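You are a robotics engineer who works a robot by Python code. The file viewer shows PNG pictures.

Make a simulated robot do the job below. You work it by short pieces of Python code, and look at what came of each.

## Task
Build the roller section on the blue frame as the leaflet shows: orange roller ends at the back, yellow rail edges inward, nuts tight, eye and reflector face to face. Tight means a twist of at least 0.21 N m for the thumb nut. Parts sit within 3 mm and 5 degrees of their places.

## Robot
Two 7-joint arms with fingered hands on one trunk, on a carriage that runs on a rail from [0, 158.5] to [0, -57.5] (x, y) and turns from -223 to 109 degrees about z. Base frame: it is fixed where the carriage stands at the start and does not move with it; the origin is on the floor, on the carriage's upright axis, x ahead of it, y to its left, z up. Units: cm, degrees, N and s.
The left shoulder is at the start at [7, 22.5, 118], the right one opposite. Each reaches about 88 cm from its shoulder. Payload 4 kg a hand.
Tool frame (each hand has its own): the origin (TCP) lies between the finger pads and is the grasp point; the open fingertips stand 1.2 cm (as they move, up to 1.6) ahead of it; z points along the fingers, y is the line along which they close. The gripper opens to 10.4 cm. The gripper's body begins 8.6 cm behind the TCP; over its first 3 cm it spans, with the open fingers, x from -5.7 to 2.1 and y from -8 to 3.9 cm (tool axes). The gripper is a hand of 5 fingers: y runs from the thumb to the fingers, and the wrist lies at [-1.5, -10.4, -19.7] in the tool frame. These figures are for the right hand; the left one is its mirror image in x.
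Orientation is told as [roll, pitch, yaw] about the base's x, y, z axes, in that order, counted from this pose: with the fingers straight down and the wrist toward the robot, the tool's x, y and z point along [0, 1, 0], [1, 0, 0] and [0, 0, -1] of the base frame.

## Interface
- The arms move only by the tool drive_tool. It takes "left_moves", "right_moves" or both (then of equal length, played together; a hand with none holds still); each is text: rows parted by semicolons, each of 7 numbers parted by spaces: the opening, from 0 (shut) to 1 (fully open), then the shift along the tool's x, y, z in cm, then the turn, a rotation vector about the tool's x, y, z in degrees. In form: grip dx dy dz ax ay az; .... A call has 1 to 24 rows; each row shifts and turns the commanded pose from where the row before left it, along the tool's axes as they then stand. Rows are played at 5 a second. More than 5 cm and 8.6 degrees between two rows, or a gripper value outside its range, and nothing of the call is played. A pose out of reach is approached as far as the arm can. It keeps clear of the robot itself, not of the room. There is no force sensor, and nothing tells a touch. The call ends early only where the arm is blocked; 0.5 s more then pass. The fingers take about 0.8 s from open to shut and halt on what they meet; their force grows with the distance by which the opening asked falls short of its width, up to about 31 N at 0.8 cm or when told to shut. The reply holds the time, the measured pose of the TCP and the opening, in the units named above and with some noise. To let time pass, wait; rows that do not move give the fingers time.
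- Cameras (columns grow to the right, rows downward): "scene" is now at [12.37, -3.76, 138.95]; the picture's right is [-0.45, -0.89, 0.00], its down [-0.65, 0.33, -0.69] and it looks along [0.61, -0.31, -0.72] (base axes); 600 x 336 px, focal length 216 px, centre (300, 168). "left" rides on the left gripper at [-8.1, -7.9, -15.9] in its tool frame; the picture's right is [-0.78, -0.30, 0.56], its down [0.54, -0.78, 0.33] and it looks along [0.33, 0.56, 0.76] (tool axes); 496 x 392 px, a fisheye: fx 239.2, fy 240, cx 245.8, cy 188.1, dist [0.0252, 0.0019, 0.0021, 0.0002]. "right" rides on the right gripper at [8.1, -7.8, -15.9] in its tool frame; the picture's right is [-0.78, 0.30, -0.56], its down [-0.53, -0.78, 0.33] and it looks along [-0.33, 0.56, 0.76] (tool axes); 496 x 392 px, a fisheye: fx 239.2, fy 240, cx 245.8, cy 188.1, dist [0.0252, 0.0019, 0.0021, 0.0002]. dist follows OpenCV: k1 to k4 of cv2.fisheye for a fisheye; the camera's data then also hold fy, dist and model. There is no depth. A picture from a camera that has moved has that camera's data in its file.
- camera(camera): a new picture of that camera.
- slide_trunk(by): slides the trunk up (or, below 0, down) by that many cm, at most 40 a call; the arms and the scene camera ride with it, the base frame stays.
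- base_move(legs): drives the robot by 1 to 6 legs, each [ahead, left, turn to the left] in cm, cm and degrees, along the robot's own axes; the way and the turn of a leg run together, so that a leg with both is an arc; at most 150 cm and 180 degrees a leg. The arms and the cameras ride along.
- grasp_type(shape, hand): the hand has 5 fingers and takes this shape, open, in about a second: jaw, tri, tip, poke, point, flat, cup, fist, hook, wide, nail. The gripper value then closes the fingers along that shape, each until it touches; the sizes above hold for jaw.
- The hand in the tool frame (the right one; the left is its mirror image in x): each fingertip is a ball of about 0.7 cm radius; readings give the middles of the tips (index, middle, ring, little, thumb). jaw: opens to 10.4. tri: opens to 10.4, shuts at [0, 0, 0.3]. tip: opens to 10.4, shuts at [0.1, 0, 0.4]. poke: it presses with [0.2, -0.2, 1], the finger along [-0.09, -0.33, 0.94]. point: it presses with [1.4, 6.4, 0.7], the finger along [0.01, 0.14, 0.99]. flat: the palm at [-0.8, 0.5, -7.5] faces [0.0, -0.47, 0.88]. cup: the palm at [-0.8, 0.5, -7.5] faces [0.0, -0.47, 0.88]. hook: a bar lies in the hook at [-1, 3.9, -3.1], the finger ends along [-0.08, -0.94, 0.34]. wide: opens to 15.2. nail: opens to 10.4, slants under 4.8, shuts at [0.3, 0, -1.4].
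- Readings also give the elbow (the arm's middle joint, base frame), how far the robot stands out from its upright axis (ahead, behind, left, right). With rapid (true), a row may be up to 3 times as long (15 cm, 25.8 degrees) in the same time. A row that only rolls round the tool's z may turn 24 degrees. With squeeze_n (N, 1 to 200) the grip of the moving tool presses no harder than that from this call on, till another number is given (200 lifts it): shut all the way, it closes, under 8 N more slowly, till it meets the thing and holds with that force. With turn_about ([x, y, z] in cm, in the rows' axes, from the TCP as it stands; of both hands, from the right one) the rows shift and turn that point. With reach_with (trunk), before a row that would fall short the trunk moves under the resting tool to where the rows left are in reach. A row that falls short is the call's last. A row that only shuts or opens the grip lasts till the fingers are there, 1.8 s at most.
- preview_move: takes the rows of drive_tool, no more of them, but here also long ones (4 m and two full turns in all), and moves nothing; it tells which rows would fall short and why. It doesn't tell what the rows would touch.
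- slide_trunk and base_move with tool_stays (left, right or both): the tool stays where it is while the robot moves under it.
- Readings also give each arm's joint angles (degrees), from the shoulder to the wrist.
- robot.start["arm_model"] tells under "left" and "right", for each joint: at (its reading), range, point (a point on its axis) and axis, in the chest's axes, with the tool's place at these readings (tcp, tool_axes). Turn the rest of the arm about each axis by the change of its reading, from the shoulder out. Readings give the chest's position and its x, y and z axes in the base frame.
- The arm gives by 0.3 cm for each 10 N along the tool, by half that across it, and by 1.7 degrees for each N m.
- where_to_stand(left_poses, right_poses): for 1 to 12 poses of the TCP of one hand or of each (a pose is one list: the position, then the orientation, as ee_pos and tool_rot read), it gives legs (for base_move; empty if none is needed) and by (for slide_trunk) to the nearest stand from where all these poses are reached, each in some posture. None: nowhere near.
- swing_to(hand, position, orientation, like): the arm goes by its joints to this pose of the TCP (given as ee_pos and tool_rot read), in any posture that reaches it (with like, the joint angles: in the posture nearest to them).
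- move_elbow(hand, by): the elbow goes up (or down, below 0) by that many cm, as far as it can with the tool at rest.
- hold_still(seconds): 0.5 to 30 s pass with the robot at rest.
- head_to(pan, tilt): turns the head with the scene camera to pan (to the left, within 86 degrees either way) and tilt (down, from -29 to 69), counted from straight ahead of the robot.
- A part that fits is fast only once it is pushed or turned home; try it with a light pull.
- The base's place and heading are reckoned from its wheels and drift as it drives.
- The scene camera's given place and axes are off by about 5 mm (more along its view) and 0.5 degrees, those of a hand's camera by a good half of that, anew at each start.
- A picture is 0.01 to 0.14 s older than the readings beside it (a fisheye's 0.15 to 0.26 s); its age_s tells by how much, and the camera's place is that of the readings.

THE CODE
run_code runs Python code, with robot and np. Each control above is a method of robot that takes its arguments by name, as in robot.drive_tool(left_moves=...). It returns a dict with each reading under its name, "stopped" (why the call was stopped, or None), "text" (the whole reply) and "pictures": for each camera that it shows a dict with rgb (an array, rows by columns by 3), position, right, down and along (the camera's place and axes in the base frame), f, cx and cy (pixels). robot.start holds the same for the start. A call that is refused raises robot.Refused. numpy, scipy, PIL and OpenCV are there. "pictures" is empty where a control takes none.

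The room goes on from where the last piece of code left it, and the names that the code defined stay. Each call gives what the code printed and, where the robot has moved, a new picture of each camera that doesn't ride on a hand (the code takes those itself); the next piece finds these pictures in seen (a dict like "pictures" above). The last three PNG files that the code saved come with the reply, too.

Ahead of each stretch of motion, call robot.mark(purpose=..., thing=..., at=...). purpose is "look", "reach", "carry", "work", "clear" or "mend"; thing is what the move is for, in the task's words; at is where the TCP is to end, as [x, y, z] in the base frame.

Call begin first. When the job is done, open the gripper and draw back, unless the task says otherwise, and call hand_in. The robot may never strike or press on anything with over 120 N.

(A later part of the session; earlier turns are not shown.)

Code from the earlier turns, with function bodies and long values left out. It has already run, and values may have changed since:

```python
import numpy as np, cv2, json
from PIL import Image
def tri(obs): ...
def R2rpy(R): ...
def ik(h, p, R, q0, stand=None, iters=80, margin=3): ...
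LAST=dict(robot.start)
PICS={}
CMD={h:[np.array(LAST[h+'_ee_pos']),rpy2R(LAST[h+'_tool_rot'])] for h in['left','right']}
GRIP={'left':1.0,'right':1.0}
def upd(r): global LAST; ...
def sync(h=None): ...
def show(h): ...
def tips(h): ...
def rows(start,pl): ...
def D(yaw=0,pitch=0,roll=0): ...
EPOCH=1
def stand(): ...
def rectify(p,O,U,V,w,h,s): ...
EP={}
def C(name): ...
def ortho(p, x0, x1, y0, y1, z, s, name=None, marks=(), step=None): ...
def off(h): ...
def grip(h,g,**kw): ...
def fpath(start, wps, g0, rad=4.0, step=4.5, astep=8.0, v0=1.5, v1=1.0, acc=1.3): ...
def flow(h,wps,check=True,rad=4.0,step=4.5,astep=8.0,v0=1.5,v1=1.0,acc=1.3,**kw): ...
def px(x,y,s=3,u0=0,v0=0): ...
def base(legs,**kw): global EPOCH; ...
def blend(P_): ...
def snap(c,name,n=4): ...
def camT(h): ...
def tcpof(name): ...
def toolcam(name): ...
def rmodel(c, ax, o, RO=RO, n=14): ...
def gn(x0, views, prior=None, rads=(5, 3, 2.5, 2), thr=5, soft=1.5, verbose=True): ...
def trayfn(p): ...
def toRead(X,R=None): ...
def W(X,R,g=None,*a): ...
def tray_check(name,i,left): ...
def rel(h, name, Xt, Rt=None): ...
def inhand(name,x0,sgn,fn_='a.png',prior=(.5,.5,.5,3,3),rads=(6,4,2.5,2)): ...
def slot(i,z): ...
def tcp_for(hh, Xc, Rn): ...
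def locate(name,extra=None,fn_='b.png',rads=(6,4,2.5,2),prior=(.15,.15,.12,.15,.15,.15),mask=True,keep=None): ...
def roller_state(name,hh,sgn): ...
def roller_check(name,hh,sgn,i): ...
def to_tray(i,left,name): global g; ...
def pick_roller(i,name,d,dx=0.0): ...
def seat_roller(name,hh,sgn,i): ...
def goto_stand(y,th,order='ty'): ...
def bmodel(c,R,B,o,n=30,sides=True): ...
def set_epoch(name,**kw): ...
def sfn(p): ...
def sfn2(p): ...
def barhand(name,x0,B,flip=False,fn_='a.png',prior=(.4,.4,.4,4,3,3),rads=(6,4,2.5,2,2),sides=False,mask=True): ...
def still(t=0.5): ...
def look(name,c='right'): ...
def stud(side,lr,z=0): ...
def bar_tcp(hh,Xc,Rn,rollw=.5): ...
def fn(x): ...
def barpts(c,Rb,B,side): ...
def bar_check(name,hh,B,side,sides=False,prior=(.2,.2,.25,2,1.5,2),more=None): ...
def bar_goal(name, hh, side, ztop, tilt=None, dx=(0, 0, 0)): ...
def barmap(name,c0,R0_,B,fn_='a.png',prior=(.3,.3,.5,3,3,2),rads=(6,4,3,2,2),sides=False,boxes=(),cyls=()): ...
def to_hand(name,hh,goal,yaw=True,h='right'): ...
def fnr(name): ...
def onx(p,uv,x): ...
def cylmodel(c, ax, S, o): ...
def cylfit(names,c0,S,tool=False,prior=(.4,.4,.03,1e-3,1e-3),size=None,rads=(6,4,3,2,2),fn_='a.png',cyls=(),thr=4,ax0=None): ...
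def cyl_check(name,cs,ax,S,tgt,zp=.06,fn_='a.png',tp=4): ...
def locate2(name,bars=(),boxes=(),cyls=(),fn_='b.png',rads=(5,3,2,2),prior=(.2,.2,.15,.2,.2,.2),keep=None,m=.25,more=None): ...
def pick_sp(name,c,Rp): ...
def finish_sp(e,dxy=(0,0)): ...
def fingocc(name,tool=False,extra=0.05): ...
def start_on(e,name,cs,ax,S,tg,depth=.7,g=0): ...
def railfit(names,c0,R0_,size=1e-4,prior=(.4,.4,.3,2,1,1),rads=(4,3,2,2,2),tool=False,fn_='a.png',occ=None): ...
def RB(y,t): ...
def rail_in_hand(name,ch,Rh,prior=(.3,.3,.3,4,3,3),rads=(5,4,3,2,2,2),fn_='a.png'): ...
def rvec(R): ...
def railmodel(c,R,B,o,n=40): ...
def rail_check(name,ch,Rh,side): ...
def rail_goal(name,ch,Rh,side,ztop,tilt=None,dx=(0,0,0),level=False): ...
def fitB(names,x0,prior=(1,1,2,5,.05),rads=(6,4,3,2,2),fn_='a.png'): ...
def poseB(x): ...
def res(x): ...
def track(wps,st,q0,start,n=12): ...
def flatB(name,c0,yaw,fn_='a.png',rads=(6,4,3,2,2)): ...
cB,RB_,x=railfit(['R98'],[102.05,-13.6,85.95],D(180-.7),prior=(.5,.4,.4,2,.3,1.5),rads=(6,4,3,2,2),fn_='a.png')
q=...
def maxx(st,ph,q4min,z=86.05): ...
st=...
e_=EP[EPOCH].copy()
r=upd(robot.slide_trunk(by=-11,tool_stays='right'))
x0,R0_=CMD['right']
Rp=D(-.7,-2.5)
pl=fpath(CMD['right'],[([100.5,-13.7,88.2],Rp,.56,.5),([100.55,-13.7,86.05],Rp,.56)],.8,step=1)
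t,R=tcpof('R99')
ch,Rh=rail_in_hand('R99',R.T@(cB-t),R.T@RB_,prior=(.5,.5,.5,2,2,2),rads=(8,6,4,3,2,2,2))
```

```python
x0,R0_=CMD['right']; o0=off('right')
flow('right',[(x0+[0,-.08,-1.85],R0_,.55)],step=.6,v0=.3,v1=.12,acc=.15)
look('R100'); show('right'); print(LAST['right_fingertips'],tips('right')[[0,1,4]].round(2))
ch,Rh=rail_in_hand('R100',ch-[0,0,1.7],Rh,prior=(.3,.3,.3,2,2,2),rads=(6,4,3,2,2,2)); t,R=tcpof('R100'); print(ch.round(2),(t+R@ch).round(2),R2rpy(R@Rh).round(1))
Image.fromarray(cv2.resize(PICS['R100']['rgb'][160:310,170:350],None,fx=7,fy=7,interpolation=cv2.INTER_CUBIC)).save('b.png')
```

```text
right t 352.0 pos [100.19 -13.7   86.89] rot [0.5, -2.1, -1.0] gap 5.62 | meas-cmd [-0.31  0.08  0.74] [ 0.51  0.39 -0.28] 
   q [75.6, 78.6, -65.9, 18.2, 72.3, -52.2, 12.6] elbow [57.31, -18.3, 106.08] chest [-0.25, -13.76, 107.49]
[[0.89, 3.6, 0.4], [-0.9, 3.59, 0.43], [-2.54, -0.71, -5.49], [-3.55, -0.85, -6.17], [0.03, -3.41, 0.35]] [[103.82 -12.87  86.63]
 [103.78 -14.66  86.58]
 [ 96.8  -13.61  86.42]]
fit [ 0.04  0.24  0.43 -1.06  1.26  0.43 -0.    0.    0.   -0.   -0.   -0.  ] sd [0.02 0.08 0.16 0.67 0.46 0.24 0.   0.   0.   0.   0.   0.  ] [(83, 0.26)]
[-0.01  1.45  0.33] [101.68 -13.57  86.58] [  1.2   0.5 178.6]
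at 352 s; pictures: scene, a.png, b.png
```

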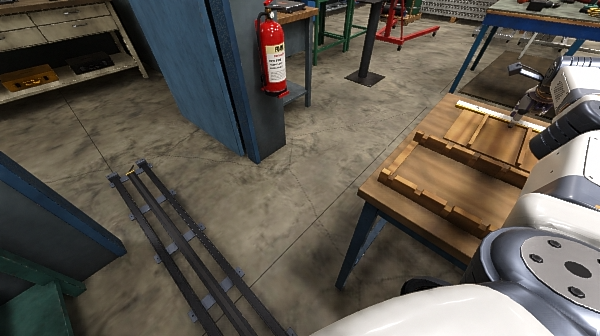

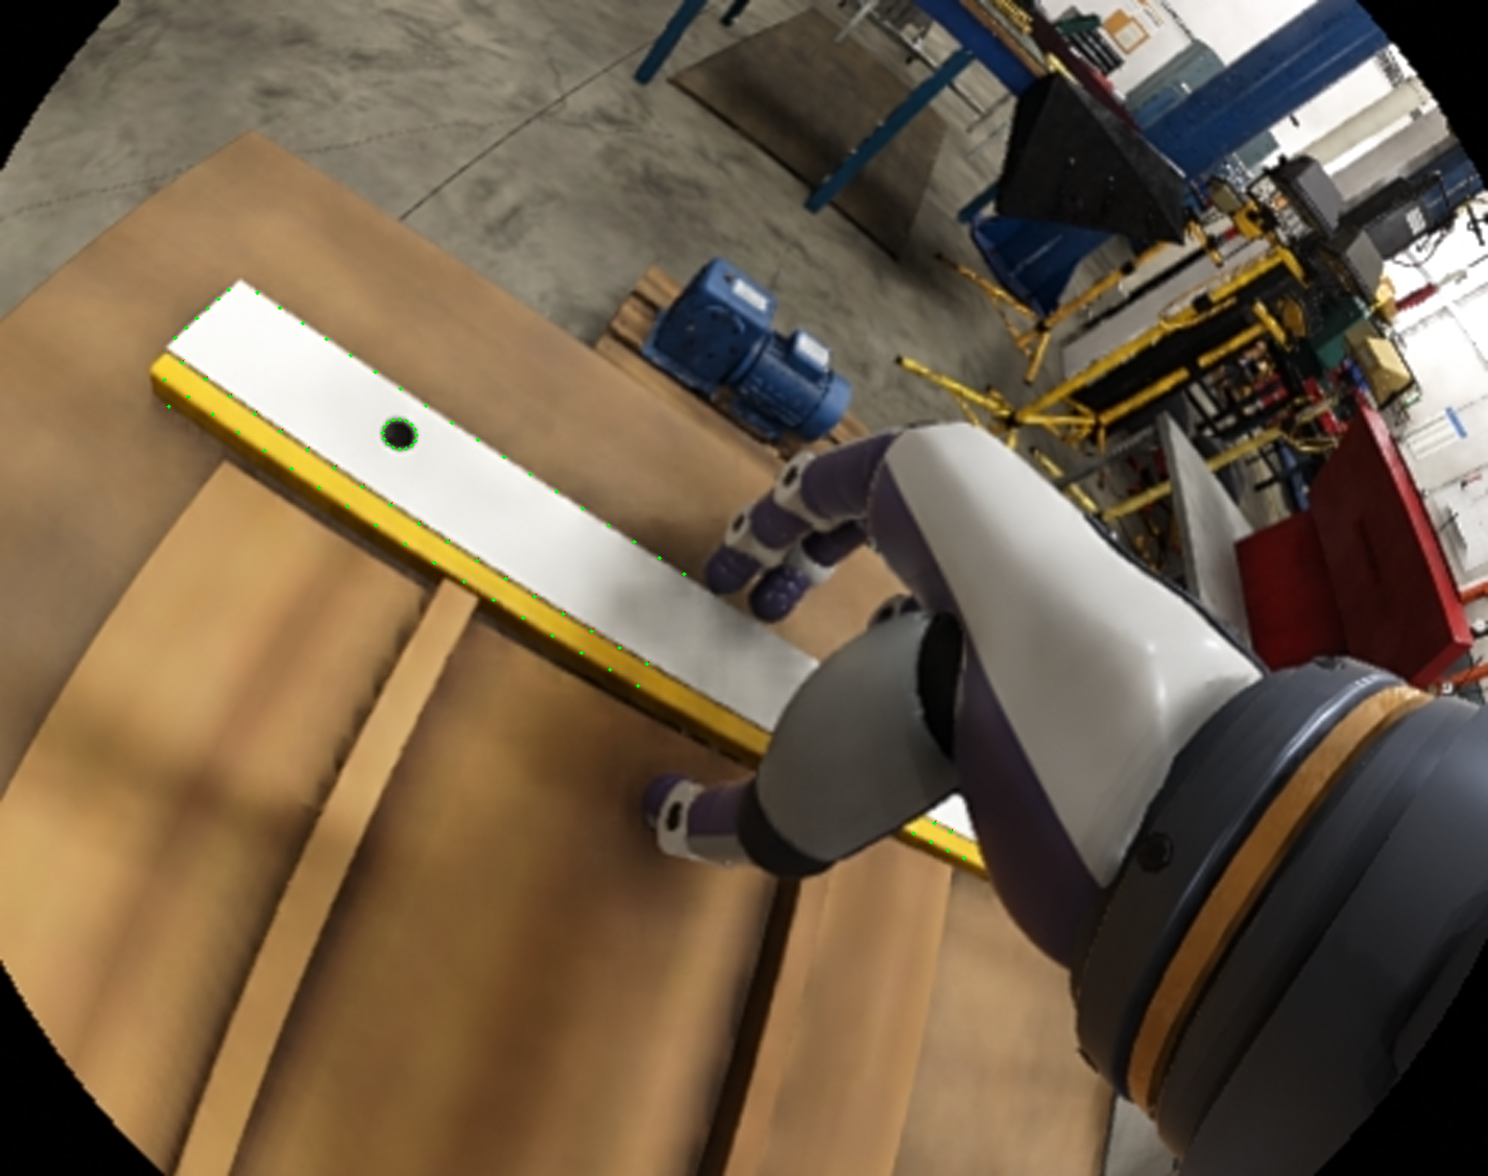

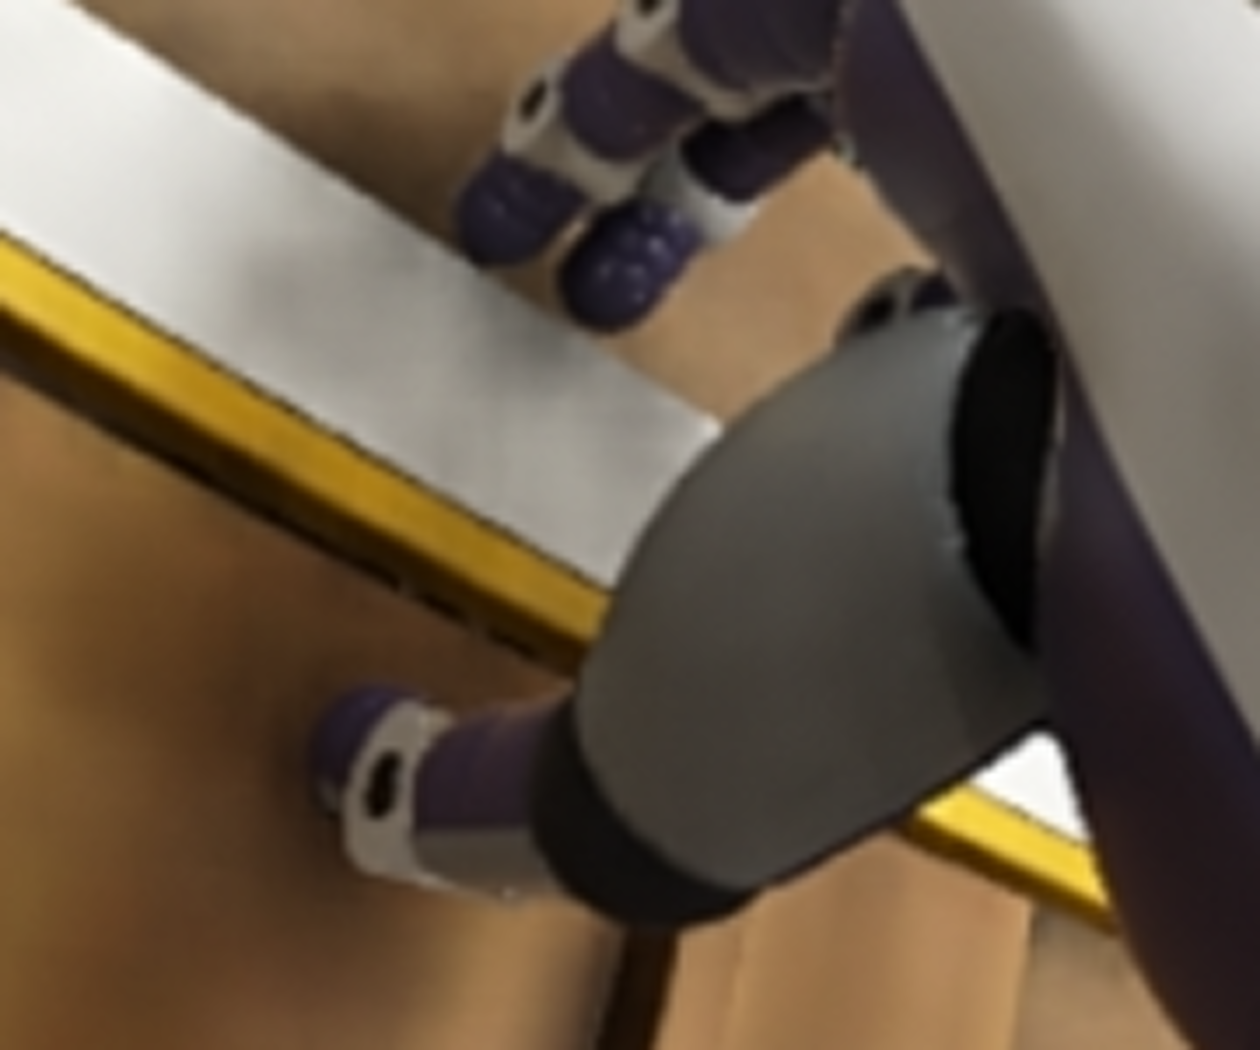

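```python
x0,R0_=CMD['right']
flow('right',[(x0+[0,0,.7],R0_,.55)],step=.3,v0=.2,v1=.15,acc=.1,check=False)
look('R101'); show('right'); print(LAST['right_fingertips'],tips('right')[[0,1,4]].round(2))
ims=[]
for n in('R79','R82','R62','R57'):
    p=C(n); im=rectify(p,[77.15,2,88.5],[0,-1,0],[0,0,-1],30,5.5,40).copy()
    for z in(85,86,87): r=int((88.5-z)*40); cv2.line(im,(0,r),(25,r),(0,255,0),1); cv2.putText(im,str(z),(28,r+4),0,.45,(0,255,0),1); cv2.line(im,(600,r),(625,r),(0,255,0),1); cv2.line(im,(1150,r),(1175,r),(0,255,0),1)
    ims.append(im)
Image.fromarray(np.vstack(ims)).save('a.png')
ims=[cv2.resize(PICS[n]['rgb'][b[1]:b[1]+60,b[0]:b[0]+70],None,fx=10,fy=10,interpolation=cv2.INTER_CUBIC) for n,b in(('R87',(80,30)),('R85',(70,15)),('R86',(70,10)),('R62',(125,55)))]
Image.fromarray(np.vstack([np.hstack(ims[:2]),np.hstack(ims[2:])])).save('b.png')
```

```text
right t 353.9 pos [100.34 -13.67  86.81] rot [0.0, -2.1, -0.9] gap 6.15 | meas-cmd [-0.16  0.11 -0.04] [ 0.01  0.4  -0.2 ] 
   q [74.7, 79.7, -66.0, 20.7, 71.9, -52.4, 14.3] elbow [57.54, -19.02, 106.2] chest [-0.18, -13.73, 107.45]
[[0.89, 3.6, 0.4], [-0.9, 3.59, 0.43], [-2.54, -0.71, -5.49], [-3.55, -0.85, -6.17], [-0.07, -4.06, 0.35]] [[103.97 -12.84  86.54]
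 [103.93 -14.63  86.51]
 [ 96.29 -13.68  86.31]]
at 354 s; pictures: scene, a.png, b.png
```

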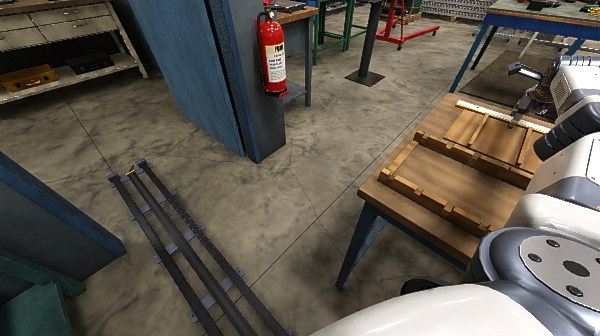

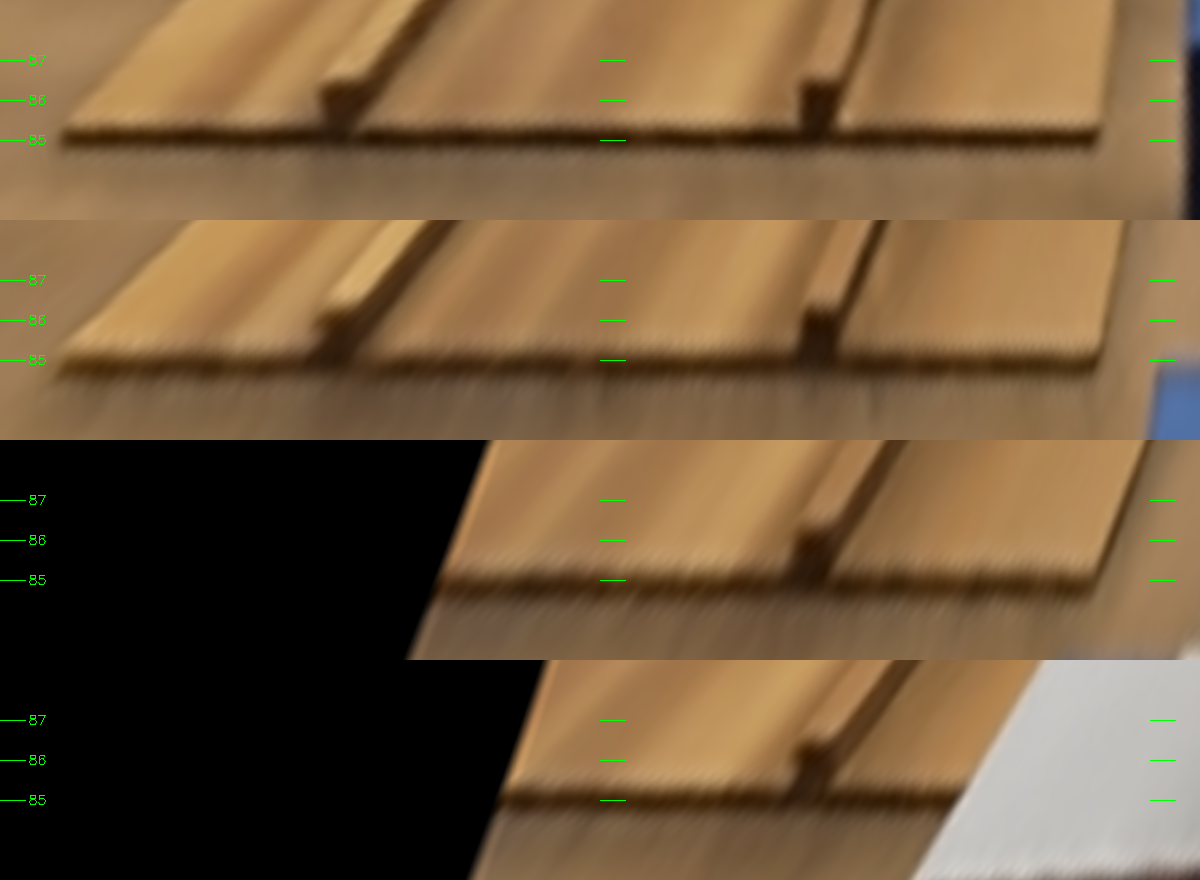

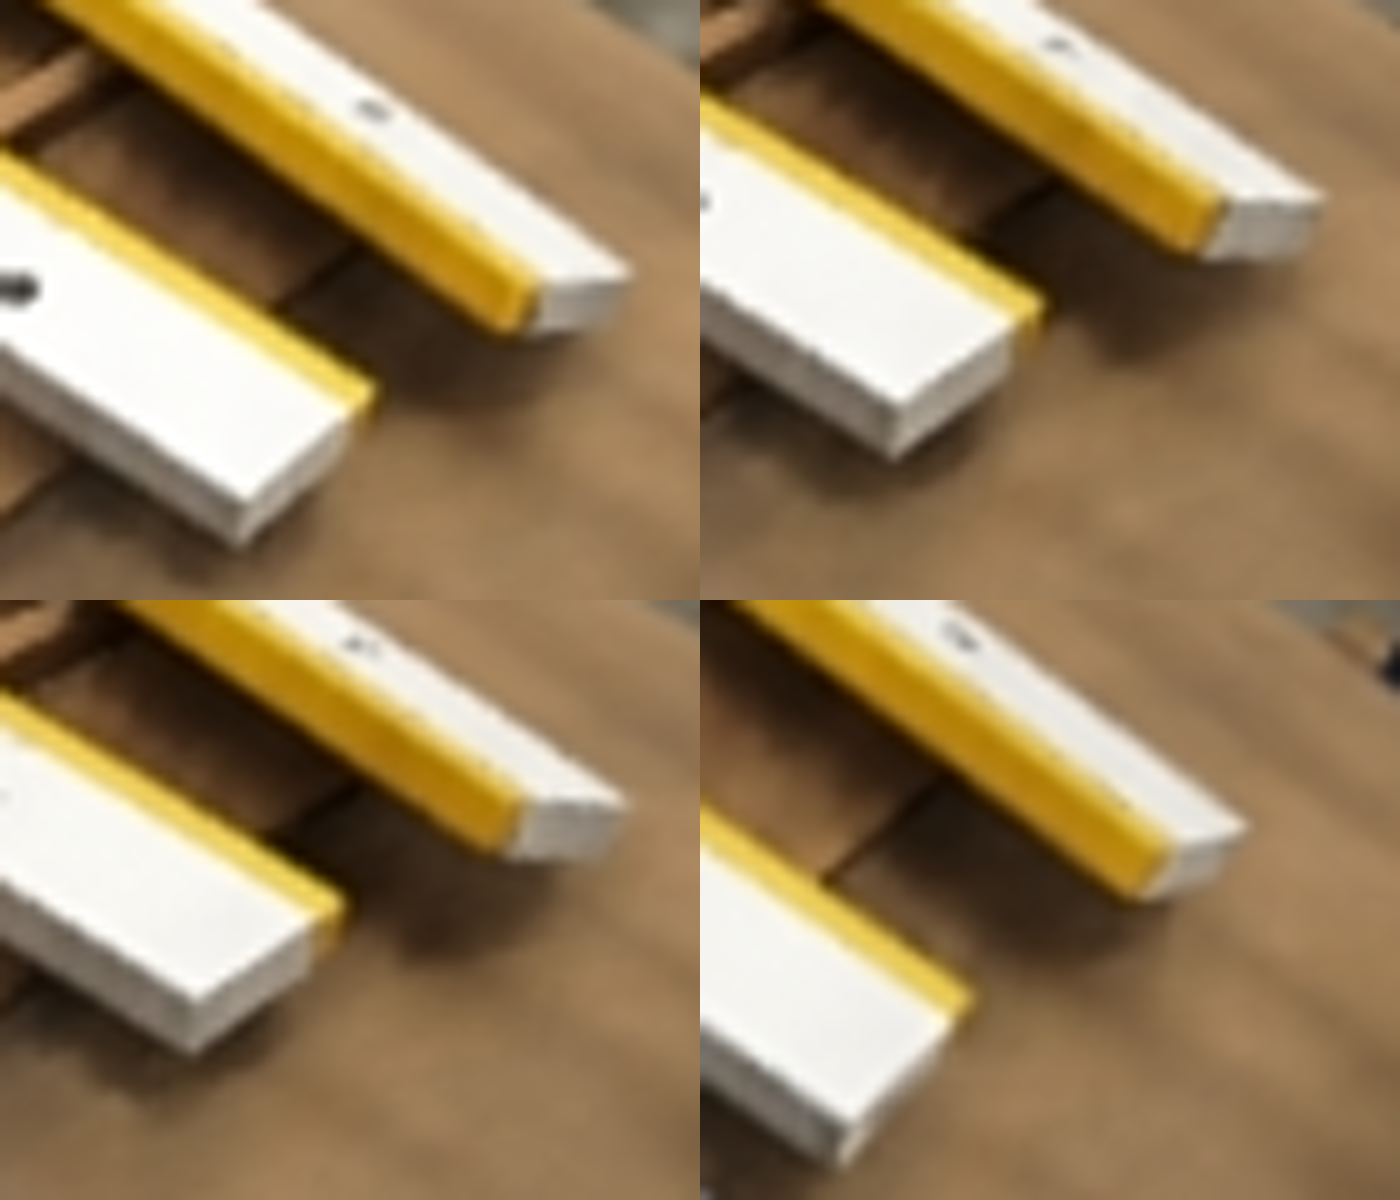

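```python
x0,R0_=CMD['right']; Rp=D(-.8,-1.25); x=np.array([100.37,x0[1],86.62])
flow('right',[(x,Rp,.55)],step=.15,astep=.5,v0=.1,v1=.1,acc=.05)
show('right'); print(tips('right')[[0,1,4]].round(2))
grip('right',0,squeeze_n=9); look('R102'); show('right'); print(LAST['right_fingertips'],tips('right')[[0,1,4]].round(2))
Image.fromarray(cv2.resize(PICS['R102']['rgb'][160:310,170:350],None,fx=7,fy=7,interpolation=cv2.INTER_CUBIC)).save('b.png')
ch,Rh=rail_in_hand('R102',np.array([0,1.5,.35]),Rh,prior=(.3,.3,.15,2,1,2),rads=(6,4,3,2,2,2)); t,R=tcpof('R102'); print(ch.round(2),(t+R@ch).round(2),R2rpy(R@Rh).round(1))
```

```text
right t 355.3 pos [100.25 -13.73  86.8 ] rot [0.1, -1.2, -0.7] gap 5.51 | meas-cmd [-0.12  0.05  0.18] [0.1  0.05 0.1 ] 
   q [77.9, 77.1, -65.5, 15.3, 70.8, -53.1, 10.3] elbow [57.45, -17.23, 106.19] chest [-0.14, -13.71, 107.45]
[[103.87 -12.88  86.48]
 [103.84 -14.67  86.44]
 [ 96.82 -13.77  86.49]]
right t 359.4 pos [100.27 -13.75  86.85] rot [0.1, -1.4, -0.6] gap 3.49 | meas-cmd [-0.1   0.03  0.23] [ 0.1  -0.15  0.2 ] 
   q [77.7, 77.2, -65.5, 15.6, 70.9, -52.9, 10.5] elbow [57.57, -17.37, 106.15] chest [-0.18, -13.73, 107.45]
[[0.84, 3.02, 0.39], [-0.91, 3.0, 0.38], [-2.44, -0.6, -6.02], [-3.69, -0.84, -6.62], [0.01, -1.78, 0.32]] [[103.31 -12.94  86.54]
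 [103.27 -14.69  86.54]
 [ 98.5  -13.72  86.49]]
fit [-0.   -0.31  0.05 -1.51 -0.48 -0.43  0.   -0.    0.   -0.    0.   -0.  ] sd [0.02 0.06 0.12 0.58 0.36 0.2  0.   0.   0.   0.   0.   0.  ] [(76, 0.44)]
[-0.    1.19  0.4 ] [101.5  -13.56  86.46] [  1.2  -1.7 179.3]
at 359 s; pictures: scene, b.png, a.png
```

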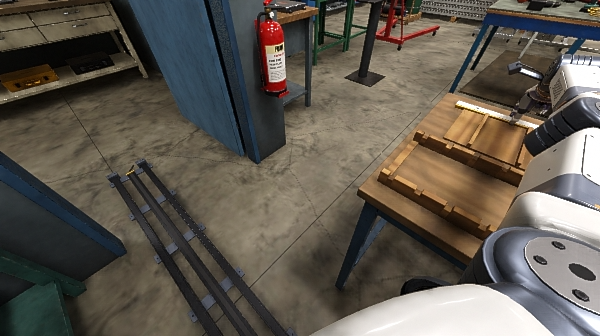

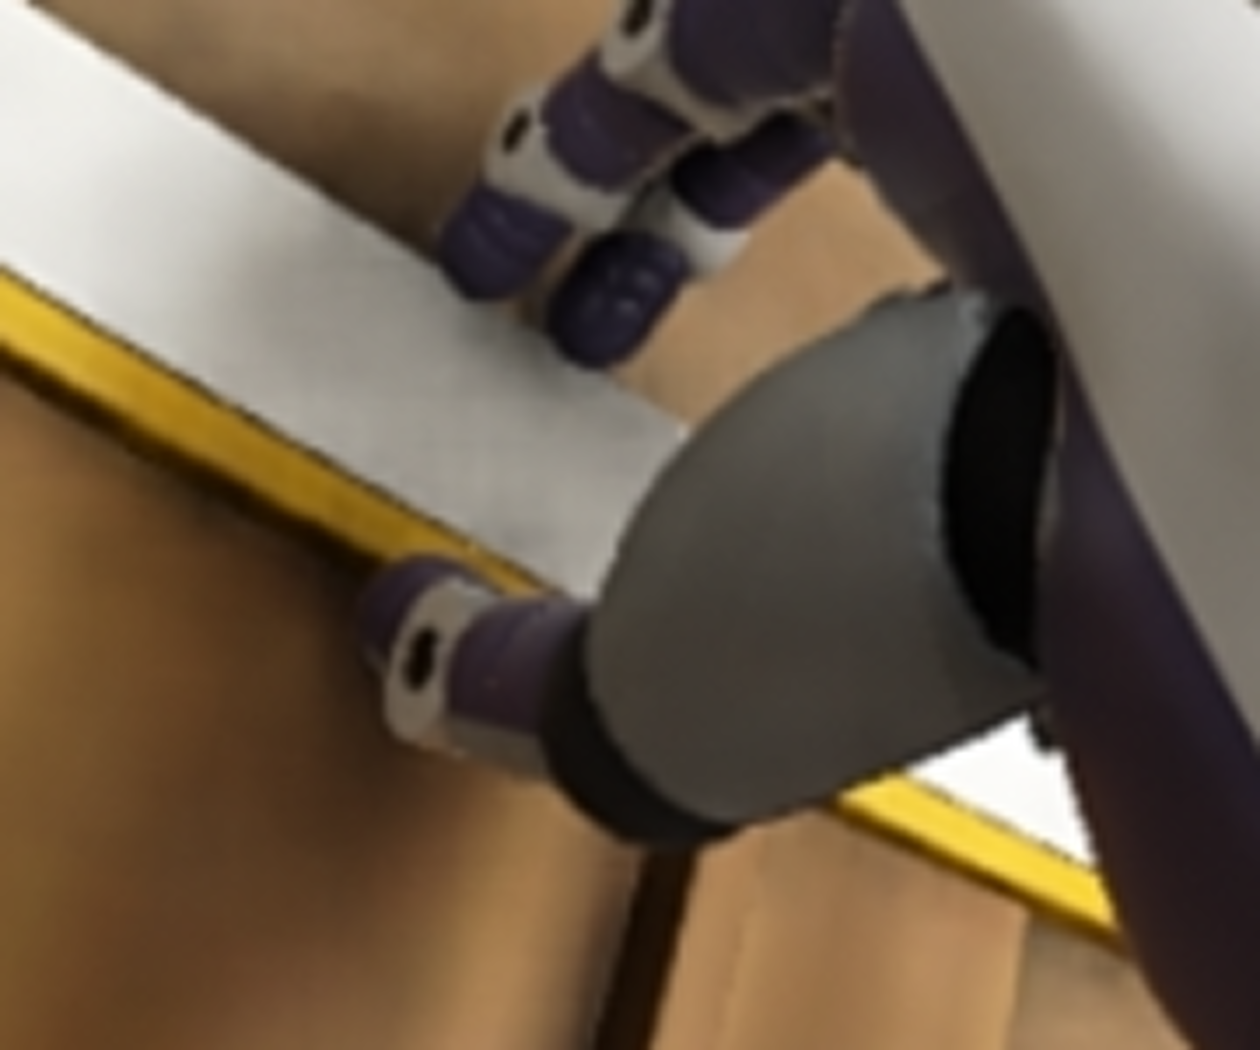

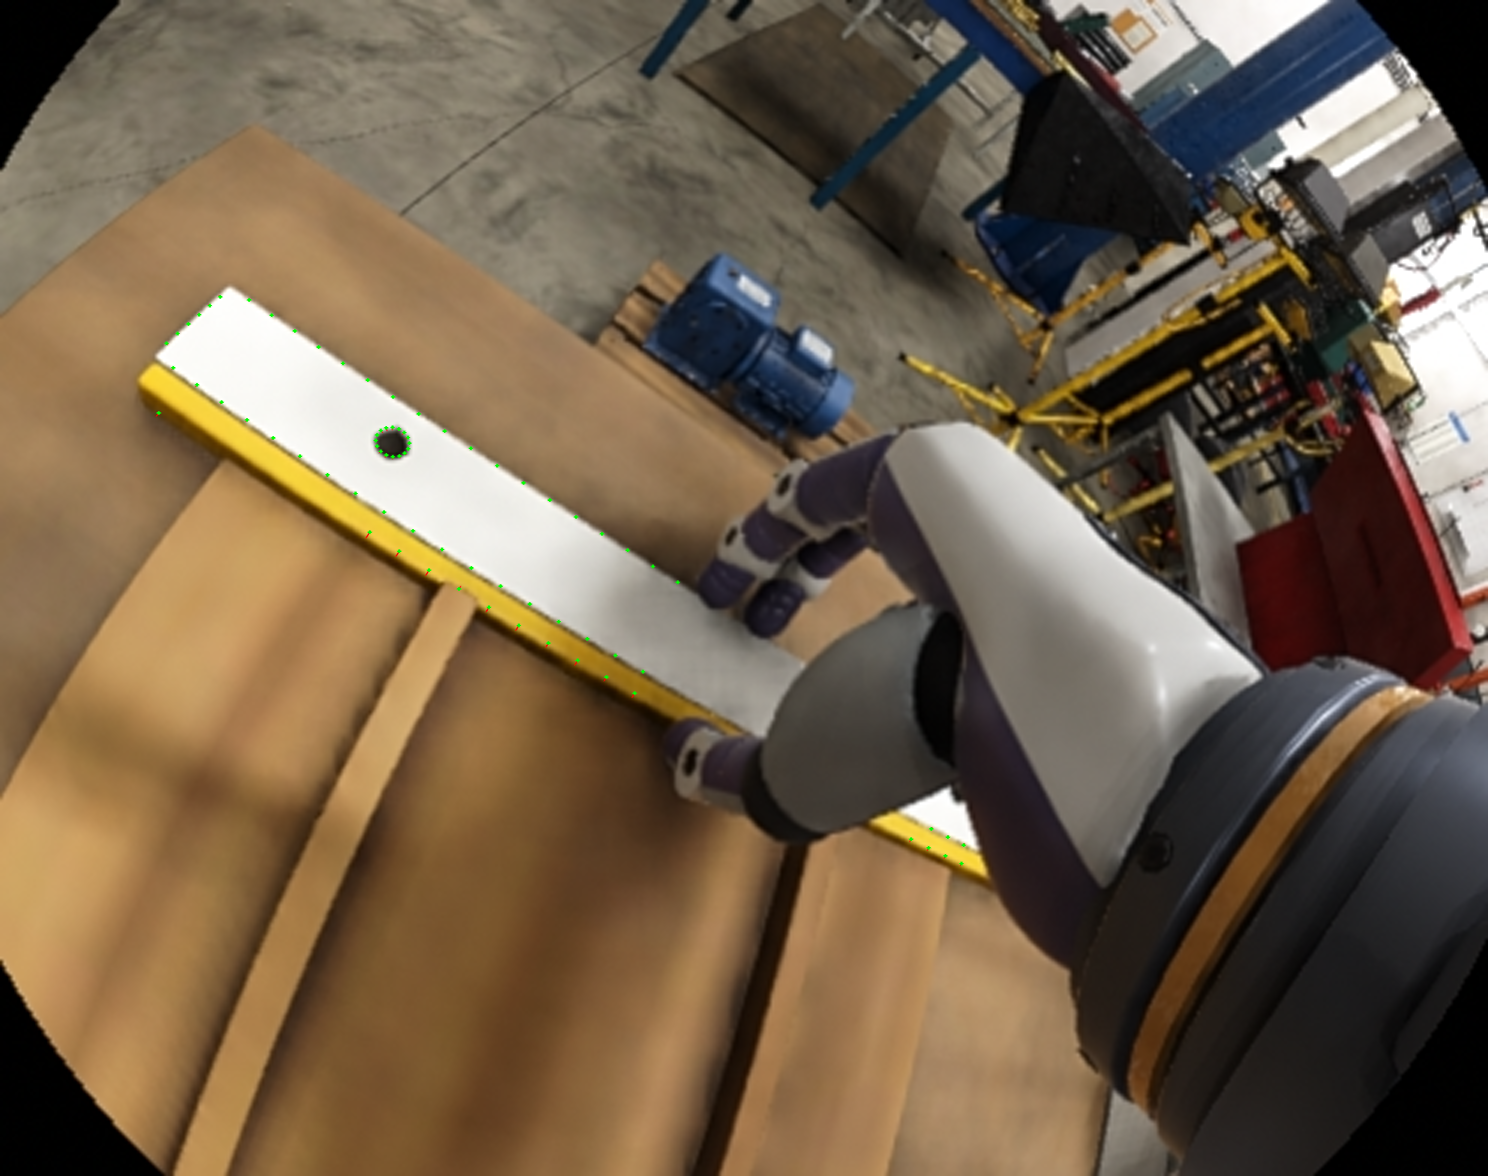

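```python
x0,R0_=CMD['right']; Rp=D(-.8,-2.0)
flow('right',[(x0+[.18,0,.5],Rp,0,.1),(x0+[.2,0,1.1],Rp,0)],step=.3,astep=.5,v0=.15,v1=.2,acc=.08)
snap('right','R103'); show('right'); print(LAST['right_fingertips'],tips('right')[[0,1,4]].round(2))
Image.fromarray(np.hstack([cv2.resize(PICS[n]['rgb'][60:320,30:350],None,fx=2.5,fy=2.5,interpolation=cv2.INTER_CUBIC) for n in('R102','R103')])).save('b.png')
ch2,Rh2=rail_in_hand('R103',ch,Rh,prior=(.3,.3,.3,3,2,2),rads=(6,4,3,2,2,2)); t,R=tcpof('R103'); print(ch2.round(2),(t+R@ch2).round(2),R2rpy(R@Rh2).round(1))
```

```text
right t 360.8 pos [100.58 -13.83  87.5 ] rot [0.1, -2.1, -0.7] gap 1.98 | meas-cmd [ 0.01 -0.05 -0.22] [ 0.1 -0.1  0.1] 
   q [78.6, 77.9, -65.3, 16.7, 69.6, -53.0, 11.0] elbow [57.22, -17.89, 106.47] chest [-0.04, -13.71, 107.54]
[[0.93, 2.27, 0.44], [-0.93, 2.17, 0.38], [-2.57, -0.7, -5.6], [-3.68, -0.84, -6.18], [-0.02, -1.12, 0.28]] [[102.88 -12.93  87.15]
 [102.75 -14.79  87.2 ]
 [ 99.47 -13.84  87.18]]
fit [ 0.06 -0.07  0.59 -0.06  0.04  0.04 -0.   -0.    0.   -0.    0.   -0.  ] sd [0.02 0.02 0.05 0.49 0.19 0.11 0.   0.   0.   0.   0.   0.  ] [(90, 0.43)]
[0.06 1.12 0.99] [101.73 -13.63  86.58] [  1.3  -1.  179.2]
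at 361 s; pictures: scene, b.png, a.png
```

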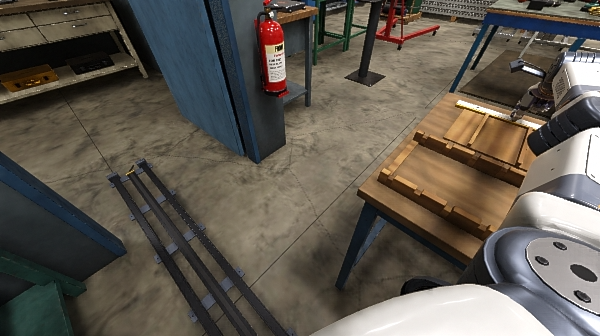

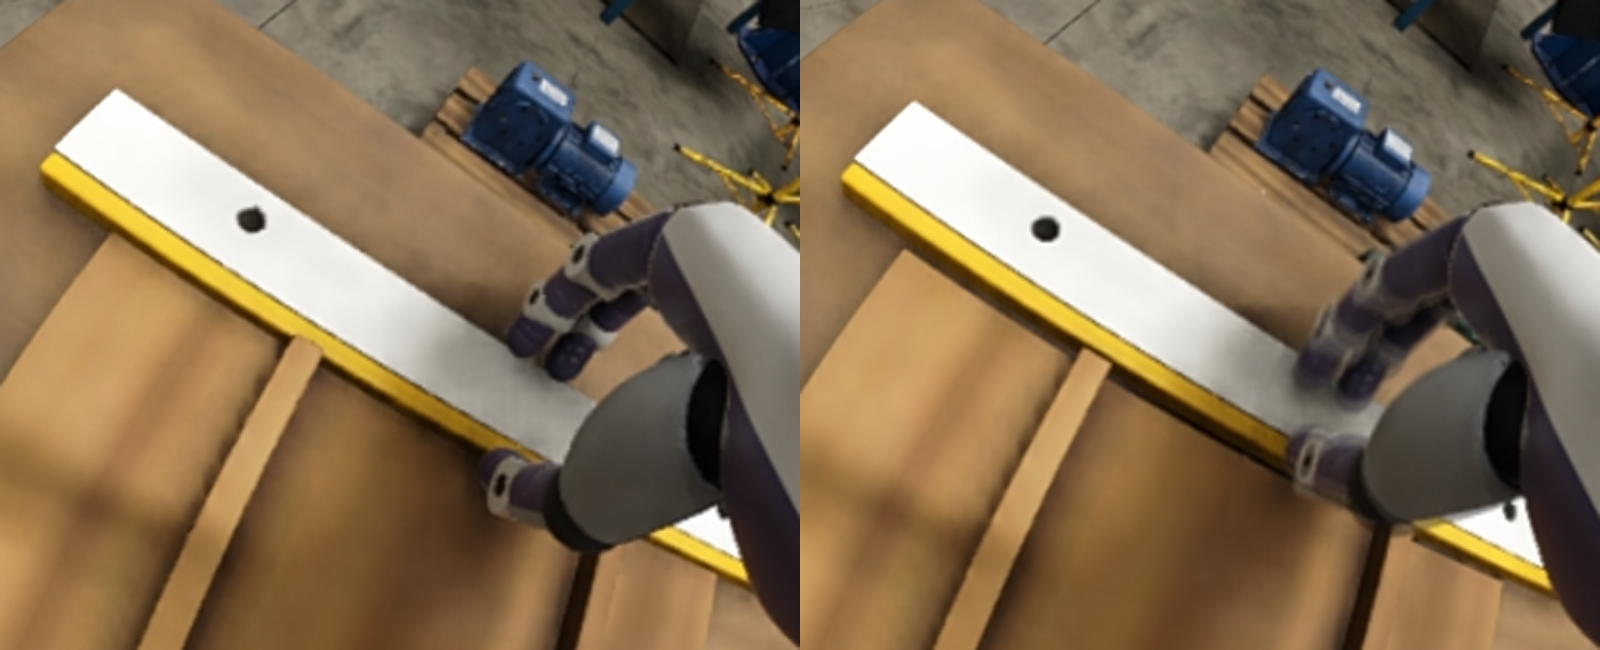

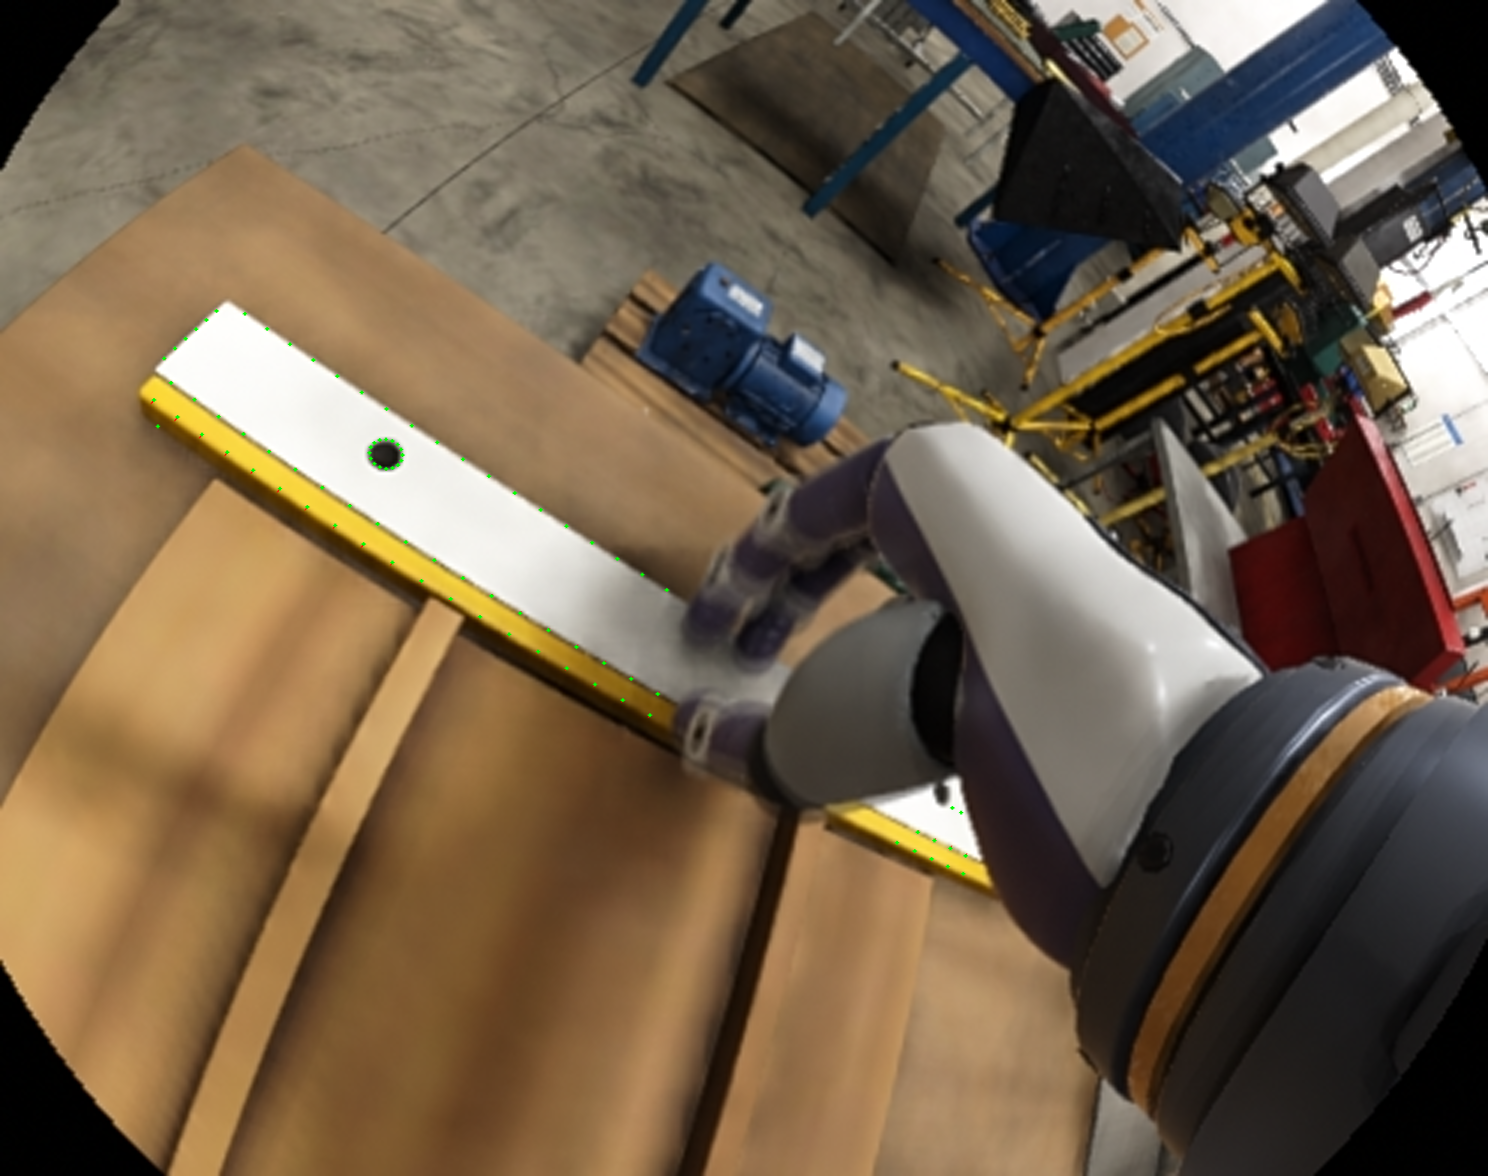

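```python
robot.mark(purpose='mend',thing='guide rail',at=[100.9,1.7,86.2])
x0,R0_=CMD['right']; Rp=D(-.8,-3.0)
flow('right',[(x0+[0,0,.9],Rp,0.2,.3),(x0+[.2,0,1.6],Rp,0.5)],step=.6,astep=1,v0=.4,v1=.3,acc=.3)
goto_stand(-0.4,stand()[1],'yt'); show('right')
x0,R0_=CMD['right']
flow('right',[([100.85,1.75,88.2],Rp,0.5)],step=1,v0=.5,v1=.3,acc=.3)
look('R104'); show('right'); print(LAST['right_fingertips'],tips('right')[[0,1,4]].round(2))
Image.fromarray(cv2.resize(PICS['R104']['rgb'],None,fx=3,fy=3,interpolation=cv2.INTER_CUBIC)).save('a.png')
ortho(C('R104'),92,108,-10,12,86.3,50,'b.png');
```

```text
base [0.3, -0.32, 69.7] [0.05, -0.54, 107.31] 69.84
right t 364.6 pos [100.83  -0.97  89.31] rot [0.1, -3.2, -1.0] gap 4.89 | meas-cmd [0. 0. 0.] [0. 0. 0.] 
   q [80.4, 79.3, -65.1, 19.9, 66.5, -54.2, 12.9] elbow [57.45, -5.52, 106.94] chest [0.05, -0.54, 107.31]
right t 366.8 pos [100.8    1.88  88.23] rot [0.0, -3.2, -1.0] gap 4.89 | meas-cmd [-0.05  0.13  0.03] [-0.  -0.2 -0.2] 
   q [79.1, 76.9, -65.0, 19.7, 65.6, -53.4, 15.8] elbow [57.44, -4.05, 106.41] chest [0.1, -0.56, 107.35]
[[0.89, 3.31, 0.29], [-0.96, 3.25, 0.41], [-2.57, -0.7, -5.6], [-3.68, -0.84, -6.18], [-0.01, -3.34, 0.26]] [[104.14   2.71  88.13]
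 [104.05   0.86  88.  ]
 [ 97.48   1.93  87.78]]
at 367 s; pictures: scene, a.png, b.png
```

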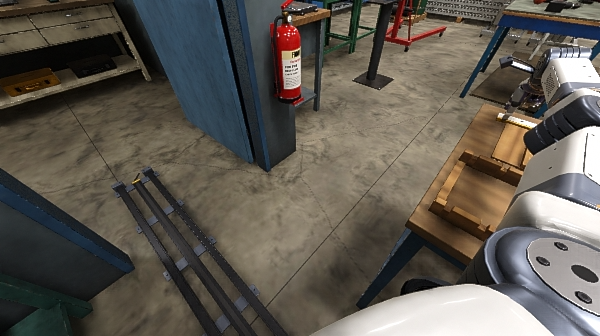

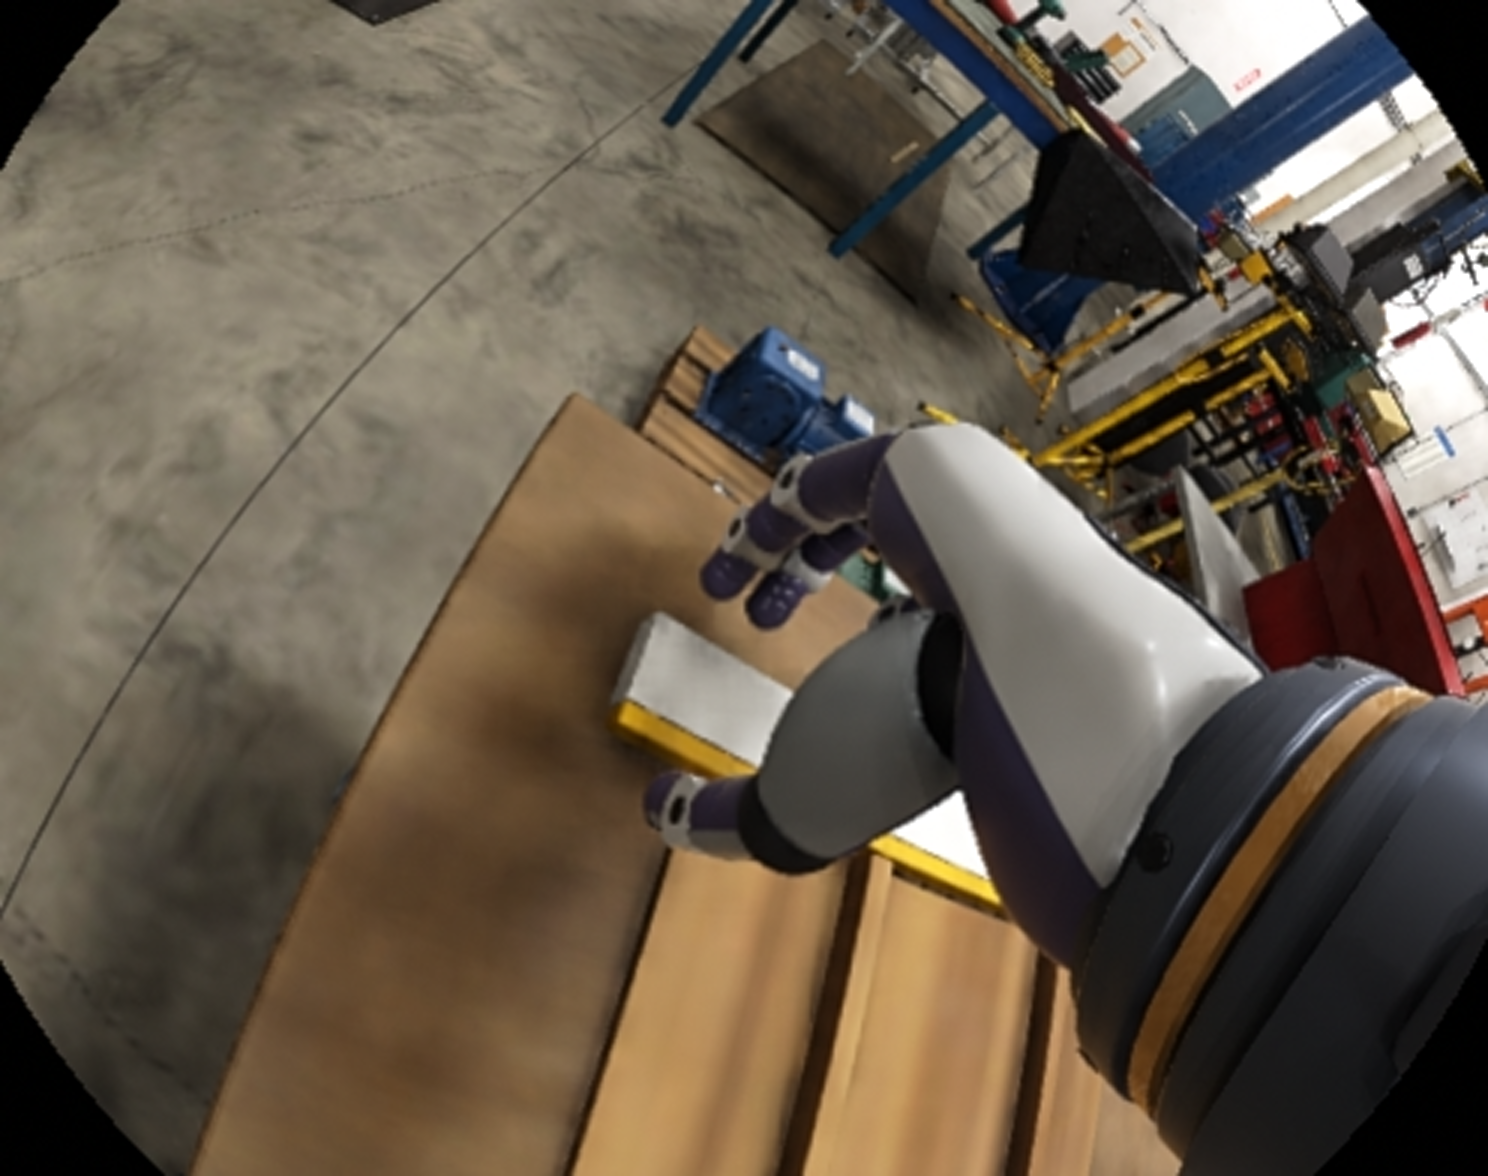

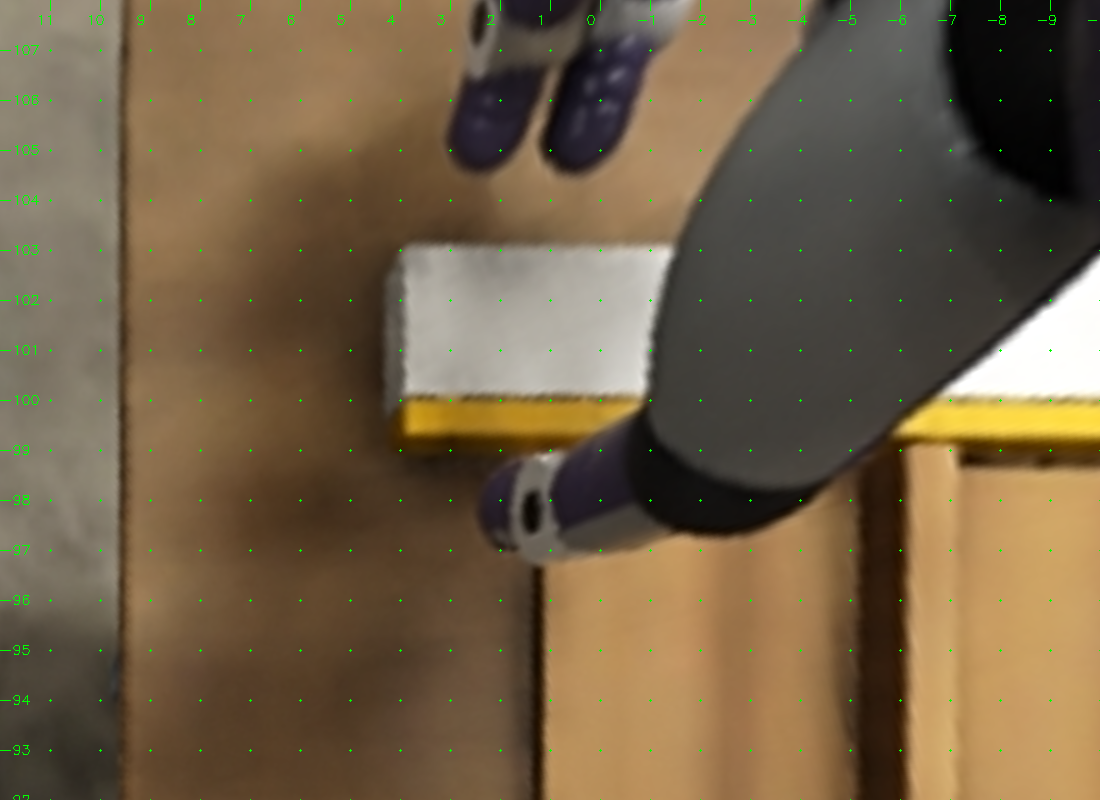

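```python
import inspect,time
show('right')
print(CMD,GRIP,EP,EPOCH)
```

```text
right t 366.8 pos [100.8    1.88  88.23] rot [0.0, -3.2, -1.0] gap 4.89 | meas-cmd [-0.05  0.13  0.03] [-0.  -0.2 -0.2] 
   q [79.1, 76.9, -65.0, 19.7, 65.6, -53.4, 15.8] elbow [57.44, -4.05, 106.41] chest [0.1, -0.56, 107.35]
{'left': [array([-21.81,  54.6 , 111.35]), array([[-0.93874629,  0.31294645,  0.14429112],
       [ 0.34460543,  0.85056353,  0.39722634],
       [ 0.0015818 ,  0.42261826, -0.90630641]])], 'right': [array([100.85,   1.75,  88.2 ]), array([[ 0.01396218,  0.99853219,  0.05233085],
       [ 0.99990252, -0.01394305, -0.00073072],
       [-0.        ,  0.05233596, -0.99862953]])]} {'left': np.float64(1.0), 'right': np.float64(0.5)} {0: array([-0.10297434, -0.1501807 ,  0.05780395]), 1: array([0., 0., 0.]), 2: array([-0.02002048, -0.00639886,  0.02872838]), 3: array([ 0.03064471, -0.02471451,  0.02872838]), 4: array([-0.04387473, -0.03986359,  0.02872838]), 5: array([-0.04387473, -0.03986359,  0.02872838]), 6: array([0.03006896, 0.15843924, 0.02872838]), 7: array([0.03006896, 0.15843924, 0.02872838]), 8: array([0.03006896, 0.15843924, 0.02872838]), 9: array([0.03006896, 0.15843924, 0.02872838])} 9
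at 367 s; pictures: none, as the robot has not moved
```

```python
from PIL import Image
Image.fromarray(PICS['R104']['rgb']).resize((992,784),Image.LANCZOS).save('a.png')
```

```text
at 367 s; pictures: a.png
```

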